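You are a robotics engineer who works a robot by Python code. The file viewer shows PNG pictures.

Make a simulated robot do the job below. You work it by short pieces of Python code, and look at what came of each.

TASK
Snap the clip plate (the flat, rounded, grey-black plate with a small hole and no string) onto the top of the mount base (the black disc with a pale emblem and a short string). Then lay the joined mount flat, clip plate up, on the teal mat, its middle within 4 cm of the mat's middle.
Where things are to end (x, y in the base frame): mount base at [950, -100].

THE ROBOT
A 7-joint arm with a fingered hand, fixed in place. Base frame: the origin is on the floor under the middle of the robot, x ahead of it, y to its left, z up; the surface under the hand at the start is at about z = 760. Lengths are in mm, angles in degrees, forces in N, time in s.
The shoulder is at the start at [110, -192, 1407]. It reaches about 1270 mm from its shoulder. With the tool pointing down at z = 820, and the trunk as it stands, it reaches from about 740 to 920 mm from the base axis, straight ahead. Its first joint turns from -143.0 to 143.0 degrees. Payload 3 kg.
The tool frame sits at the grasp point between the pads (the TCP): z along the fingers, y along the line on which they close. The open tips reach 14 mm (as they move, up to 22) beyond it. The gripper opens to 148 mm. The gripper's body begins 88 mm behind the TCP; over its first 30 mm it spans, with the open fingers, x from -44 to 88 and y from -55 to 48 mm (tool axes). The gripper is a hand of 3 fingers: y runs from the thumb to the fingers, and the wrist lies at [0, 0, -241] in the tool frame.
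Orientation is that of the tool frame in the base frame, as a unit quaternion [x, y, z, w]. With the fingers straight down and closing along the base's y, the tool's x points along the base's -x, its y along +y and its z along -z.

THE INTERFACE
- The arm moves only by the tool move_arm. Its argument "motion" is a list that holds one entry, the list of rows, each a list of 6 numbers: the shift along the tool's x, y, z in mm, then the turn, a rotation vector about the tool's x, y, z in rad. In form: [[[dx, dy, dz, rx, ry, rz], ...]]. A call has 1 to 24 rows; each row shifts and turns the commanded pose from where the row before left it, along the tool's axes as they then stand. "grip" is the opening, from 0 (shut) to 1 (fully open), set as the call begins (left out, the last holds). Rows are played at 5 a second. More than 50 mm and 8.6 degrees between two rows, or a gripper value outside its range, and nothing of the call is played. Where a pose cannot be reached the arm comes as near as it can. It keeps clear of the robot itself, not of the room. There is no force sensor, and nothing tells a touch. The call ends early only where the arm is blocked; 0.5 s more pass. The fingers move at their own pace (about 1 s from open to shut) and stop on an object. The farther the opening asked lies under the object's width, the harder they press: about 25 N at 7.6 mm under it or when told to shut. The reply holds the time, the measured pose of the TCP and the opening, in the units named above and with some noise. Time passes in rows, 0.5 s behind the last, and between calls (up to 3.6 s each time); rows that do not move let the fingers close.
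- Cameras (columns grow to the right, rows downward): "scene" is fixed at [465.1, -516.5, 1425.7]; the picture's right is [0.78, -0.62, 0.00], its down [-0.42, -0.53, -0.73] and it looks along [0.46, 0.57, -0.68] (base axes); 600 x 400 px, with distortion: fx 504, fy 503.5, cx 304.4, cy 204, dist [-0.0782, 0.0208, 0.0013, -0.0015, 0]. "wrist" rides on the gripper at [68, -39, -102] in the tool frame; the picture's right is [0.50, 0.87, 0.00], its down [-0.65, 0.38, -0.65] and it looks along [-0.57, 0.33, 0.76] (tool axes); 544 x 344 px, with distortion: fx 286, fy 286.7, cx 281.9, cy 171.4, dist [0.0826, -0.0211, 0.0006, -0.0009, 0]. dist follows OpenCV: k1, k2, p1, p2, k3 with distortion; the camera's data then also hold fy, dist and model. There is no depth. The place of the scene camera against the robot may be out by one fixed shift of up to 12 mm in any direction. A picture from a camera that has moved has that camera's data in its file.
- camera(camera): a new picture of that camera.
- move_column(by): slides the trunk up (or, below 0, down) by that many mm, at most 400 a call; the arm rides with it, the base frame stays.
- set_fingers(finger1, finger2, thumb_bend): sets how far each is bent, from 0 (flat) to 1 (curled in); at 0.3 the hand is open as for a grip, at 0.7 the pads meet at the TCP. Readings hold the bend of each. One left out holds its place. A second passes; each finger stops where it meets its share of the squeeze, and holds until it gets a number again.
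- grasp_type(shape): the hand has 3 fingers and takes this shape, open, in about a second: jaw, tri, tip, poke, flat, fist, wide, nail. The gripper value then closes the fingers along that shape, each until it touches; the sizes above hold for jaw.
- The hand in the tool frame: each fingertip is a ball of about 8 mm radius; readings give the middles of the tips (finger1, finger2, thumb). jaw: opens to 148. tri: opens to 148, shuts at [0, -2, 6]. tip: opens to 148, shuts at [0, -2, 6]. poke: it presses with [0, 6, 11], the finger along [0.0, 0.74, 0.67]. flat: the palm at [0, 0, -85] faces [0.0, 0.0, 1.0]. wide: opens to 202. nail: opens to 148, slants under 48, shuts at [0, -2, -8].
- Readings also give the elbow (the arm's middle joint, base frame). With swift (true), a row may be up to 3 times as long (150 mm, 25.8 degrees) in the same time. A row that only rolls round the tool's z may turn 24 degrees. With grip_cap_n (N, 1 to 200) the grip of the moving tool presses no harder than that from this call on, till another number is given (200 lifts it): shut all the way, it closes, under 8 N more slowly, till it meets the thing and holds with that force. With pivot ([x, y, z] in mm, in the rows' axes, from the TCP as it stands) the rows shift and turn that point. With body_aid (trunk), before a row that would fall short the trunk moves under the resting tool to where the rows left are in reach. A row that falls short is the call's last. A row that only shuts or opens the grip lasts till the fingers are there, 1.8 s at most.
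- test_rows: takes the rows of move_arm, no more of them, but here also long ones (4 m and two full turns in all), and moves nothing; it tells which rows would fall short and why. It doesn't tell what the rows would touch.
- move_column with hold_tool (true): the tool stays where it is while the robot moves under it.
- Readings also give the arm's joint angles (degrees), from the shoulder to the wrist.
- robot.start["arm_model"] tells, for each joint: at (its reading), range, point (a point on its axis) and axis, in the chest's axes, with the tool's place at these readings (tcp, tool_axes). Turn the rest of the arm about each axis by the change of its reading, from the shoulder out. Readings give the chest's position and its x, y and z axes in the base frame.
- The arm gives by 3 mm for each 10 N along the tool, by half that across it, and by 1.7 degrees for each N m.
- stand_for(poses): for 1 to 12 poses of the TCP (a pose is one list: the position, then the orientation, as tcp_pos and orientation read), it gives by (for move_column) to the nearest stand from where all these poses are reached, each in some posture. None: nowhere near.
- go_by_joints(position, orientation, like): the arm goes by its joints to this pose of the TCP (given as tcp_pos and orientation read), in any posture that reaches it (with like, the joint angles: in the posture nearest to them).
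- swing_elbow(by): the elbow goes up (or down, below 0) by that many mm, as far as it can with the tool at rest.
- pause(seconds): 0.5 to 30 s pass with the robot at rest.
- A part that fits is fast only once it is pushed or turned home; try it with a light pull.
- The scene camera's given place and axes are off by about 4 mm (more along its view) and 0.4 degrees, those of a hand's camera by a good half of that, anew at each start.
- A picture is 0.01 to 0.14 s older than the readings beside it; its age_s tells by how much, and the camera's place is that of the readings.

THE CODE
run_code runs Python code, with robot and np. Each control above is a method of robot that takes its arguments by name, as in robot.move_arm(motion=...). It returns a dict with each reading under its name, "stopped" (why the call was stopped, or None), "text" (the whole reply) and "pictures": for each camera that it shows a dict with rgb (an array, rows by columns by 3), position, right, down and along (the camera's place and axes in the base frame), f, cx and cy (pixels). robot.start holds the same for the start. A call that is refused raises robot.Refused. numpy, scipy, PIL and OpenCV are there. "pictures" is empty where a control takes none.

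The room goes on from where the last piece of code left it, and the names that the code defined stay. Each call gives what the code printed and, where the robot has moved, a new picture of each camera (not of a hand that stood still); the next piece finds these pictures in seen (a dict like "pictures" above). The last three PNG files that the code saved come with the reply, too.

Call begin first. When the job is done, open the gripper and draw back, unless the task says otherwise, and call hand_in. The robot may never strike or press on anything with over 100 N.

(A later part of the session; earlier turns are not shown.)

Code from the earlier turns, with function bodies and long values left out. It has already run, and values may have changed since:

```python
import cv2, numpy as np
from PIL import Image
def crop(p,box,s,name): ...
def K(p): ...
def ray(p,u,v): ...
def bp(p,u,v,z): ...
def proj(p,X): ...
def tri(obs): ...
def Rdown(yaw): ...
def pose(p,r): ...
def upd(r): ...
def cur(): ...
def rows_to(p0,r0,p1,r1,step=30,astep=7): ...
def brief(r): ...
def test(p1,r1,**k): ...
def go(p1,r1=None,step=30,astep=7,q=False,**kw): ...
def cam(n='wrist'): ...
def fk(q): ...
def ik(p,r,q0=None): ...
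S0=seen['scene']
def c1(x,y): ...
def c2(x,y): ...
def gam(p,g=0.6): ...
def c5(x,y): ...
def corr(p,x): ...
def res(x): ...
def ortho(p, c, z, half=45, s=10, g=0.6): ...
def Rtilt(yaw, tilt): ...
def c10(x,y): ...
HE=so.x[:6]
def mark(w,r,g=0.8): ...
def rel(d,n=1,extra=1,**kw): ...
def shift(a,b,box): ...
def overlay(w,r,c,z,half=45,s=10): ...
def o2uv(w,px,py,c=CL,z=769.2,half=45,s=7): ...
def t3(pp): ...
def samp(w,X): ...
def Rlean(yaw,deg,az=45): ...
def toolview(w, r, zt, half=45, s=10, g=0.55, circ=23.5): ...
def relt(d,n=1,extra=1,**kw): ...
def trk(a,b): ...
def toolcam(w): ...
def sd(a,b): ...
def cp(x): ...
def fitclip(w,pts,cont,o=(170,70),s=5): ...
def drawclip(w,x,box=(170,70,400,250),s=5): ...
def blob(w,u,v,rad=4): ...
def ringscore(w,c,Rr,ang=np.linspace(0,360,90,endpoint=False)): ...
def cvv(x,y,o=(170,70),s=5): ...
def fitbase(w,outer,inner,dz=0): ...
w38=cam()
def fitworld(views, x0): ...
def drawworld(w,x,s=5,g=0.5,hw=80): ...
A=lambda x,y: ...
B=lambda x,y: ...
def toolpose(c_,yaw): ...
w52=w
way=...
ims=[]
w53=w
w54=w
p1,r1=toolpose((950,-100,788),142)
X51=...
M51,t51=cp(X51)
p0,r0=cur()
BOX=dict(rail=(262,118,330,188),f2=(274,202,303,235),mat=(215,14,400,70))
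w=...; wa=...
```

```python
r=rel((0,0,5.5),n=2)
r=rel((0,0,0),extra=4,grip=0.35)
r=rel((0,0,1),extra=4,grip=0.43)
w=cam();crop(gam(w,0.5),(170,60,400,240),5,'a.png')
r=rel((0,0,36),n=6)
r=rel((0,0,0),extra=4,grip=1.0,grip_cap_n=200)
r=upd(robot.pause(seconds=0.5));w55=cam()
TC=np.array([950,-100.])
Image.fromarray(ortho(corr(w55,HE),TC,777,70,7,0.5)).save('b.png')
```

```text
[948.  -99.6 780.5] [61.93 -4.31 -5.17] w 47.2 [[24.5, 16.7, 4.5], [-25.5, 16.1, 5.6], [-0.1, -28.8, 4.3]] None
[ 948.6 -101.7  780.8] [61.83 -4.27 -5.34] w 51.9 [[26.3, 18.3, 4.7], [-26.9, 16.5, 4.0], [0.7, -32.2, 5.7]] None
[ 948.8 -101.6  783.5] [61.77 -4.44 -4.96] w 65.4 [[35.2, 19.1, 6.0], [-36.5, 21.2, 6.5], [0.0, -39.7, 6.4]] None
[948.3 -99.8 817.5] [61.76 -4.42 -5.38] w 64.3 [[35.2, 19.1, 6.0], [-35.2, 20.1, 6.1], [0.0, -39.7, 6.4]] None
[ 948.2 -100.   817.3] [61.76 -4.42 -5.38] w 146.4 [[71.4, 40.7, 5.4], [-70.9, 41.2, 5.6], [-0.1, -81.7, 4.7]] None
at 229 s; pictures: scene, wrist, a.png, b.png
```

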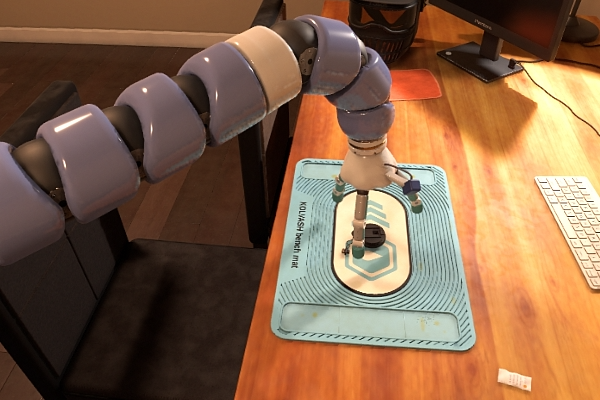

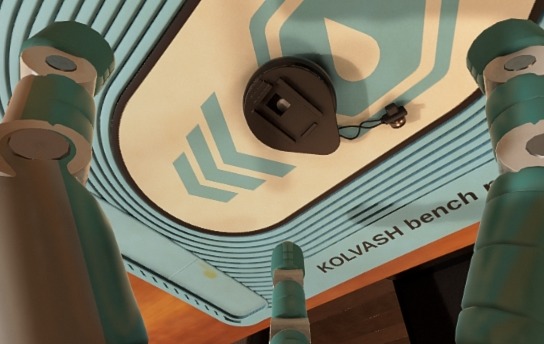

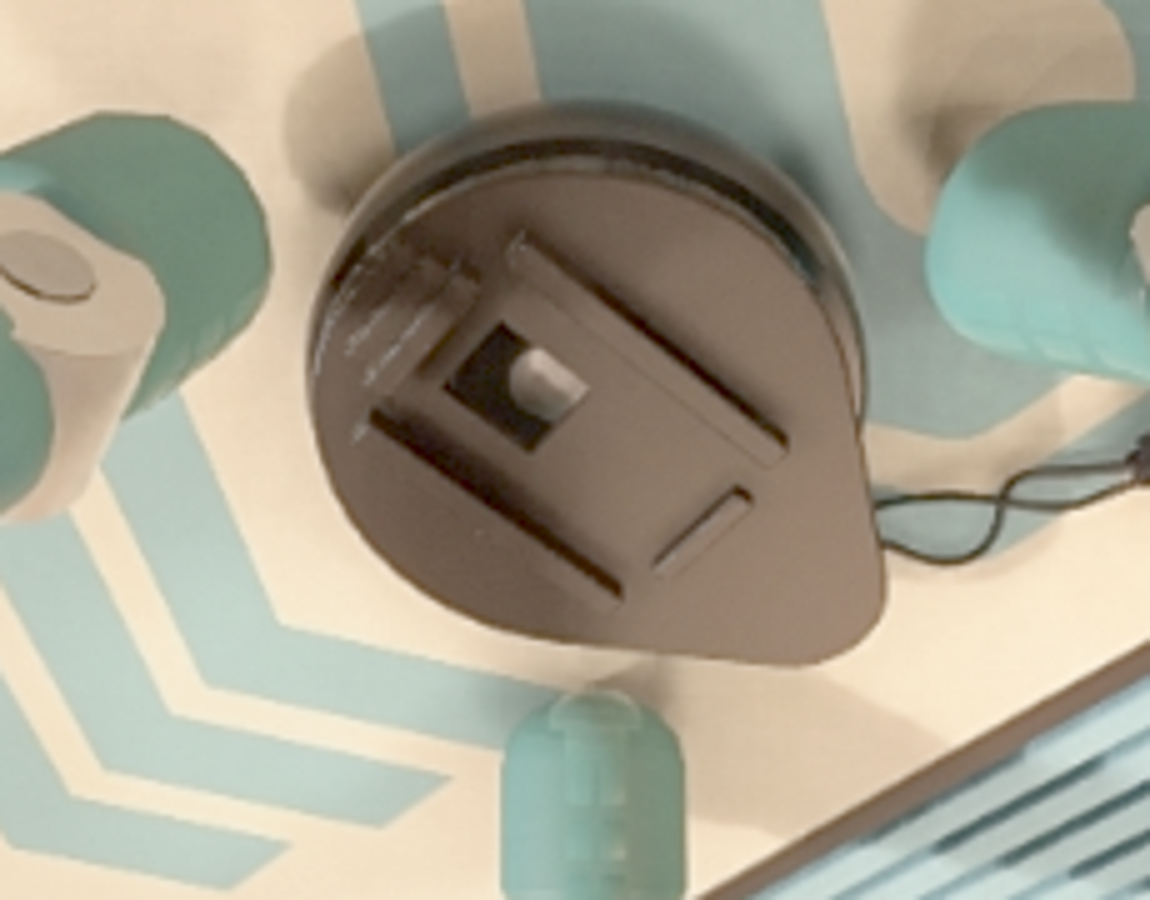

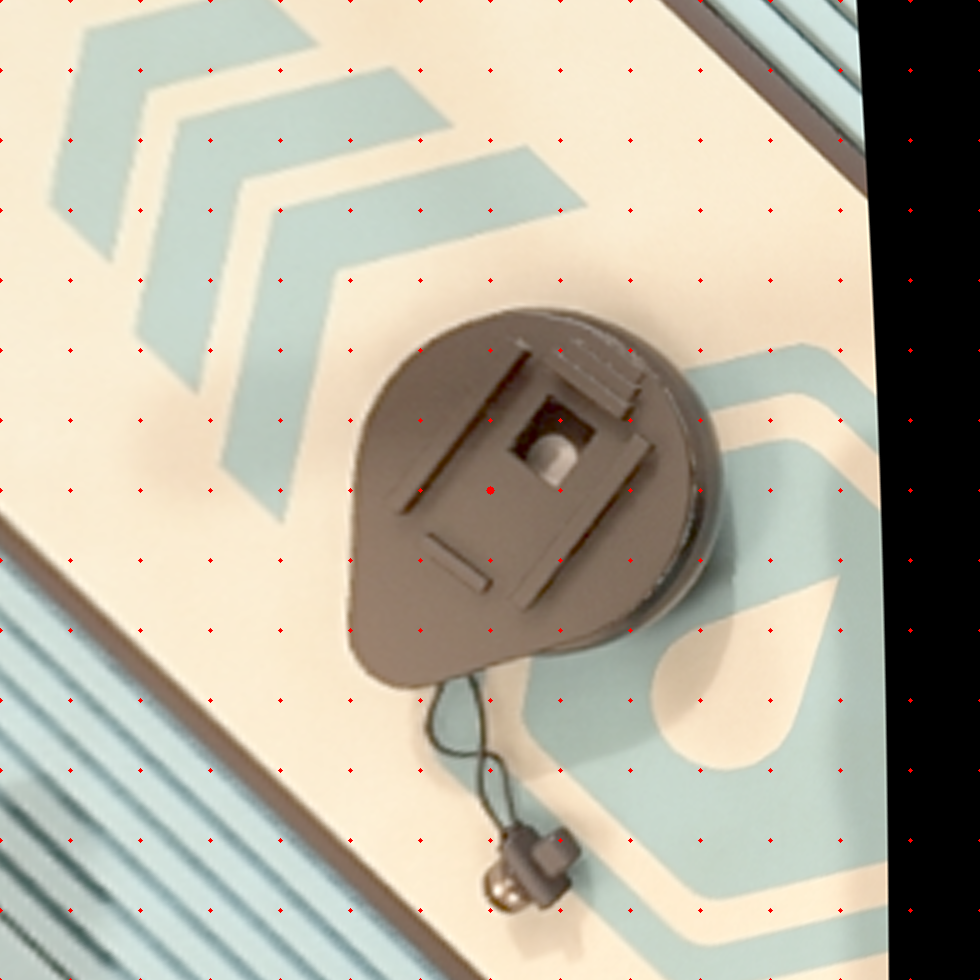

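```python
MC=np.array([951.5,-104.7])
test((*MC,797),Rdown(53))
r=go((*MC,797),Rdown(53),step=8,astep=4);r=upd(robot.pause(seconds=0.5));w56=cam()
Image.fromarray(np.hstack([cv2.resize(gam(w,0.5)[55:205,215:375],None,fx=5,fy=5,interpolation=cv2.INTER_CUBIC) for w in (w38,w56)])).save('a.png')
```

```text
every row is in reach
fingertips at the last pose, as now bent (base frame): [[877.0, -137.0, 791.0], [962.0, -23.0, 791.0], [1018.0, -154.0, 792.0]]
t 230.4 p [ 951.8 -104.8  797.6] ypr [53.13 -0.1   0.05] w 146.4 stop None J [-14.3, 30.8, 5.7, 0.6, -0.4, -31.5, -140.3] chestz 1214.4
at 231 s; pictures: scene, wrist, a.png
```

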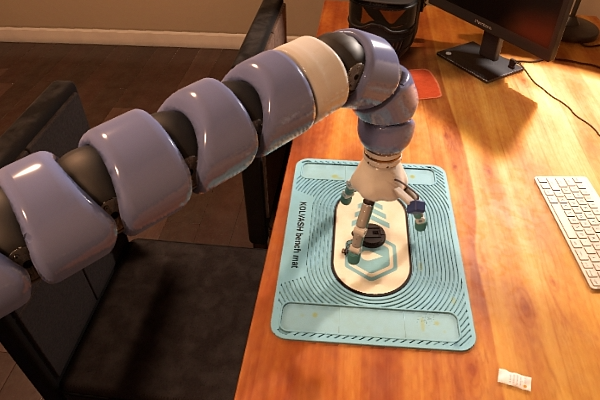

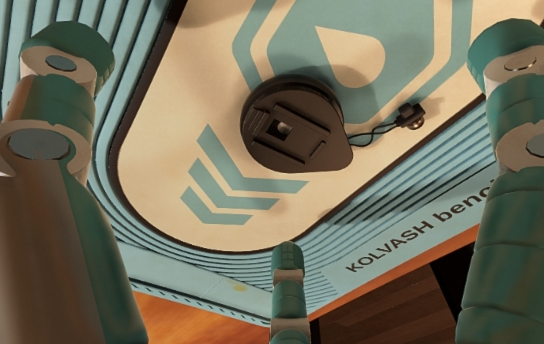

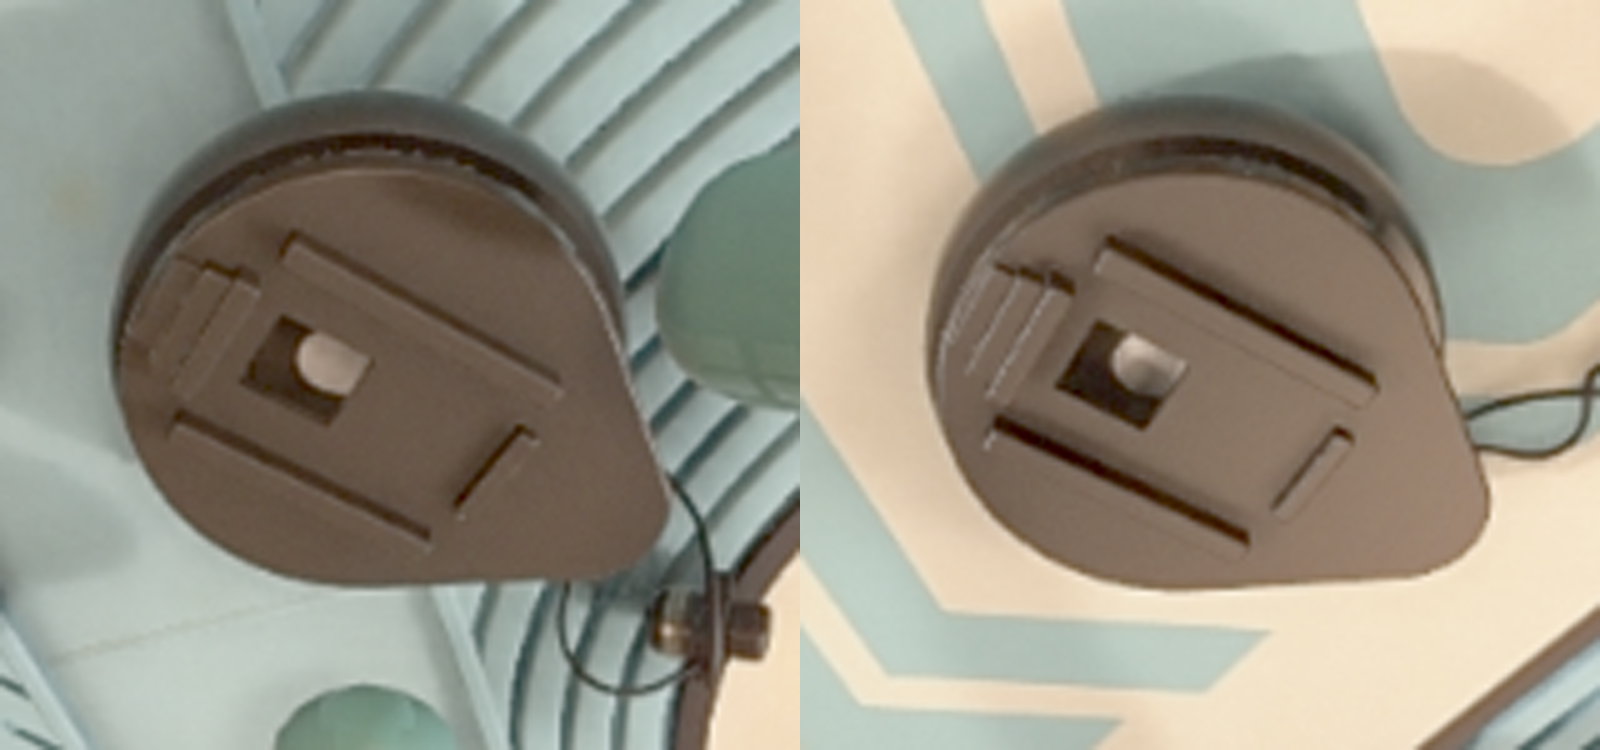

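```python
f8=lambda L:[(x-800,y) for x,y in L]
X56=fitclip(w56,f8([(1103,319),(1187,365),(1146,431),(1056,382),(1112,234),(1379,383),(1001,413),(1250,536)]),f8([(1060,205),(1140,177),(1220,173),(1300,190),(1380,245),(940,400),(975,495),(1050,560),(1150,590),(1300,584),(1410,577),(1470,555),(1491,505),(1470,430)]),o=(215,55))
M_,t_=cp(X56);p0,r0=cur();Mw=r0.as_matrix()@M_;print('plate top centre',p0+r0.apply(t_),'tilt',np.degrees(np.arccos(Mw[2,2])))
r=rel((-10,0,50),n=4)
r=upd(robot.move_column(by=130));brief(r)
test((900,40,990),Rdown(0))
r=go((900,40,990),Rdown(0),step=20);print(r['elbow'])
sF=cam('scene')
Image.fromarray(np.hstack([S0['rgb'],sF['rgb']])).save('a.png')
cs=np.array([bp(sF,u,v,764) for u,v in [(297,158),(443,165),(478,352),(270,338)]]);print('mat middle',cs.mean(0),'mount',bp(sF,373,235,777))
crop(gam(sF,0.7),(260,150,490,360),4,'b.png')
```

```text
clip in tool [ 0.13  2.48 17.52 -0.16 -0.28 -1.26] rms 0.29138402841906724
plate top centre [ 949.77 -103.4   779.98] tilt 0.3501927785641305
[ 941.8 -104.5  847.9] [53.13 -0.21  0.1 ] w 146.4 [[71.4, 40.7, 5.4], [-70.9, 41.2, 5.6], [-0.1, -81.7, 4.7]] None
t 234.3 p [ 942.6 -105.9  976.6] ypr [53.13  0.05  0.1 ] w 146.4 stop None J [-24.7, 32.7, 12.7, -0.2, -3.5, -32.2, -144.1] chestz 1342.5
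every row is in reach
fingertips at the last pose, as now bent (base frame): [[828.0, 82.0, 985.0], [970.0, 82.0, 985.0], [899.0, -41.0, 986.0]]
t 236.5 p [901.3  41.  989.5] ypr [ 0.11 -0.11  0.  ] w 146.4 stop None J [-43.3, 32.4, 18.0, 1.2, -4.3, -33.4, -83.5] chestz 1342.2
[633.5, 12.0, 1301.6]
mat middle [ 949.67 -103.69  764.  ] mount [ 945.98 -109.6   777.  ]
at 237 s; pictures: scene, wrist, a.png, b.png
```

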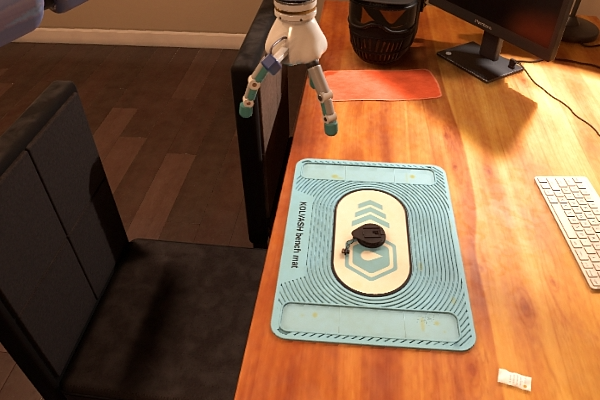

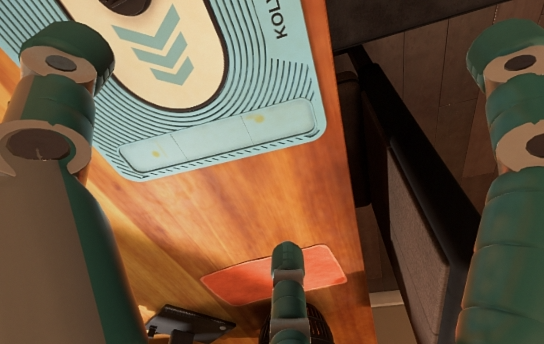

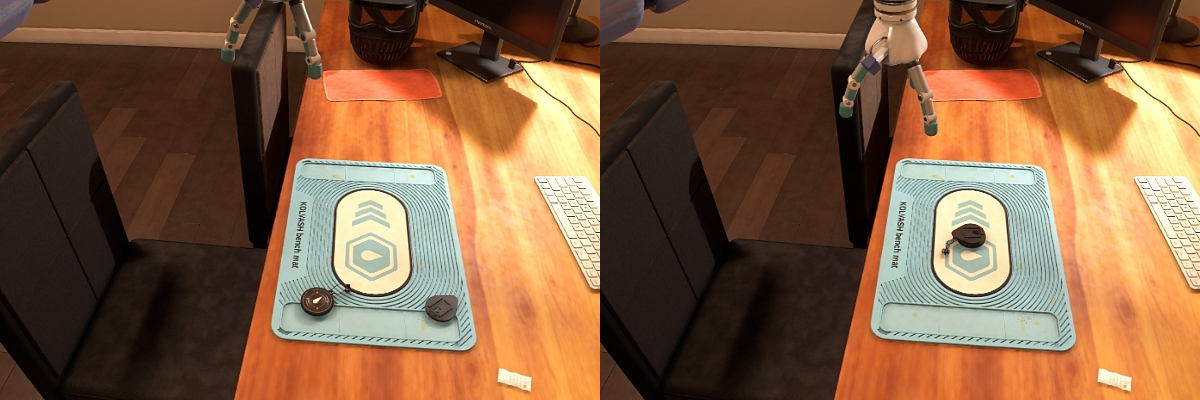

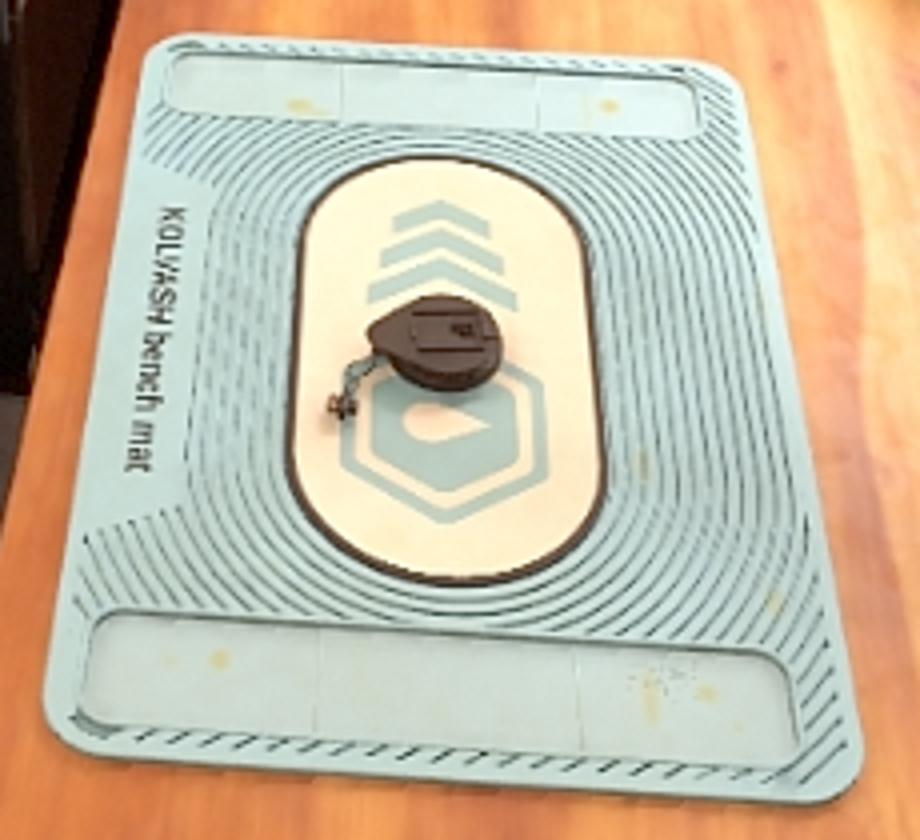

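Request:
hand_in()

```text
Handed in.
```

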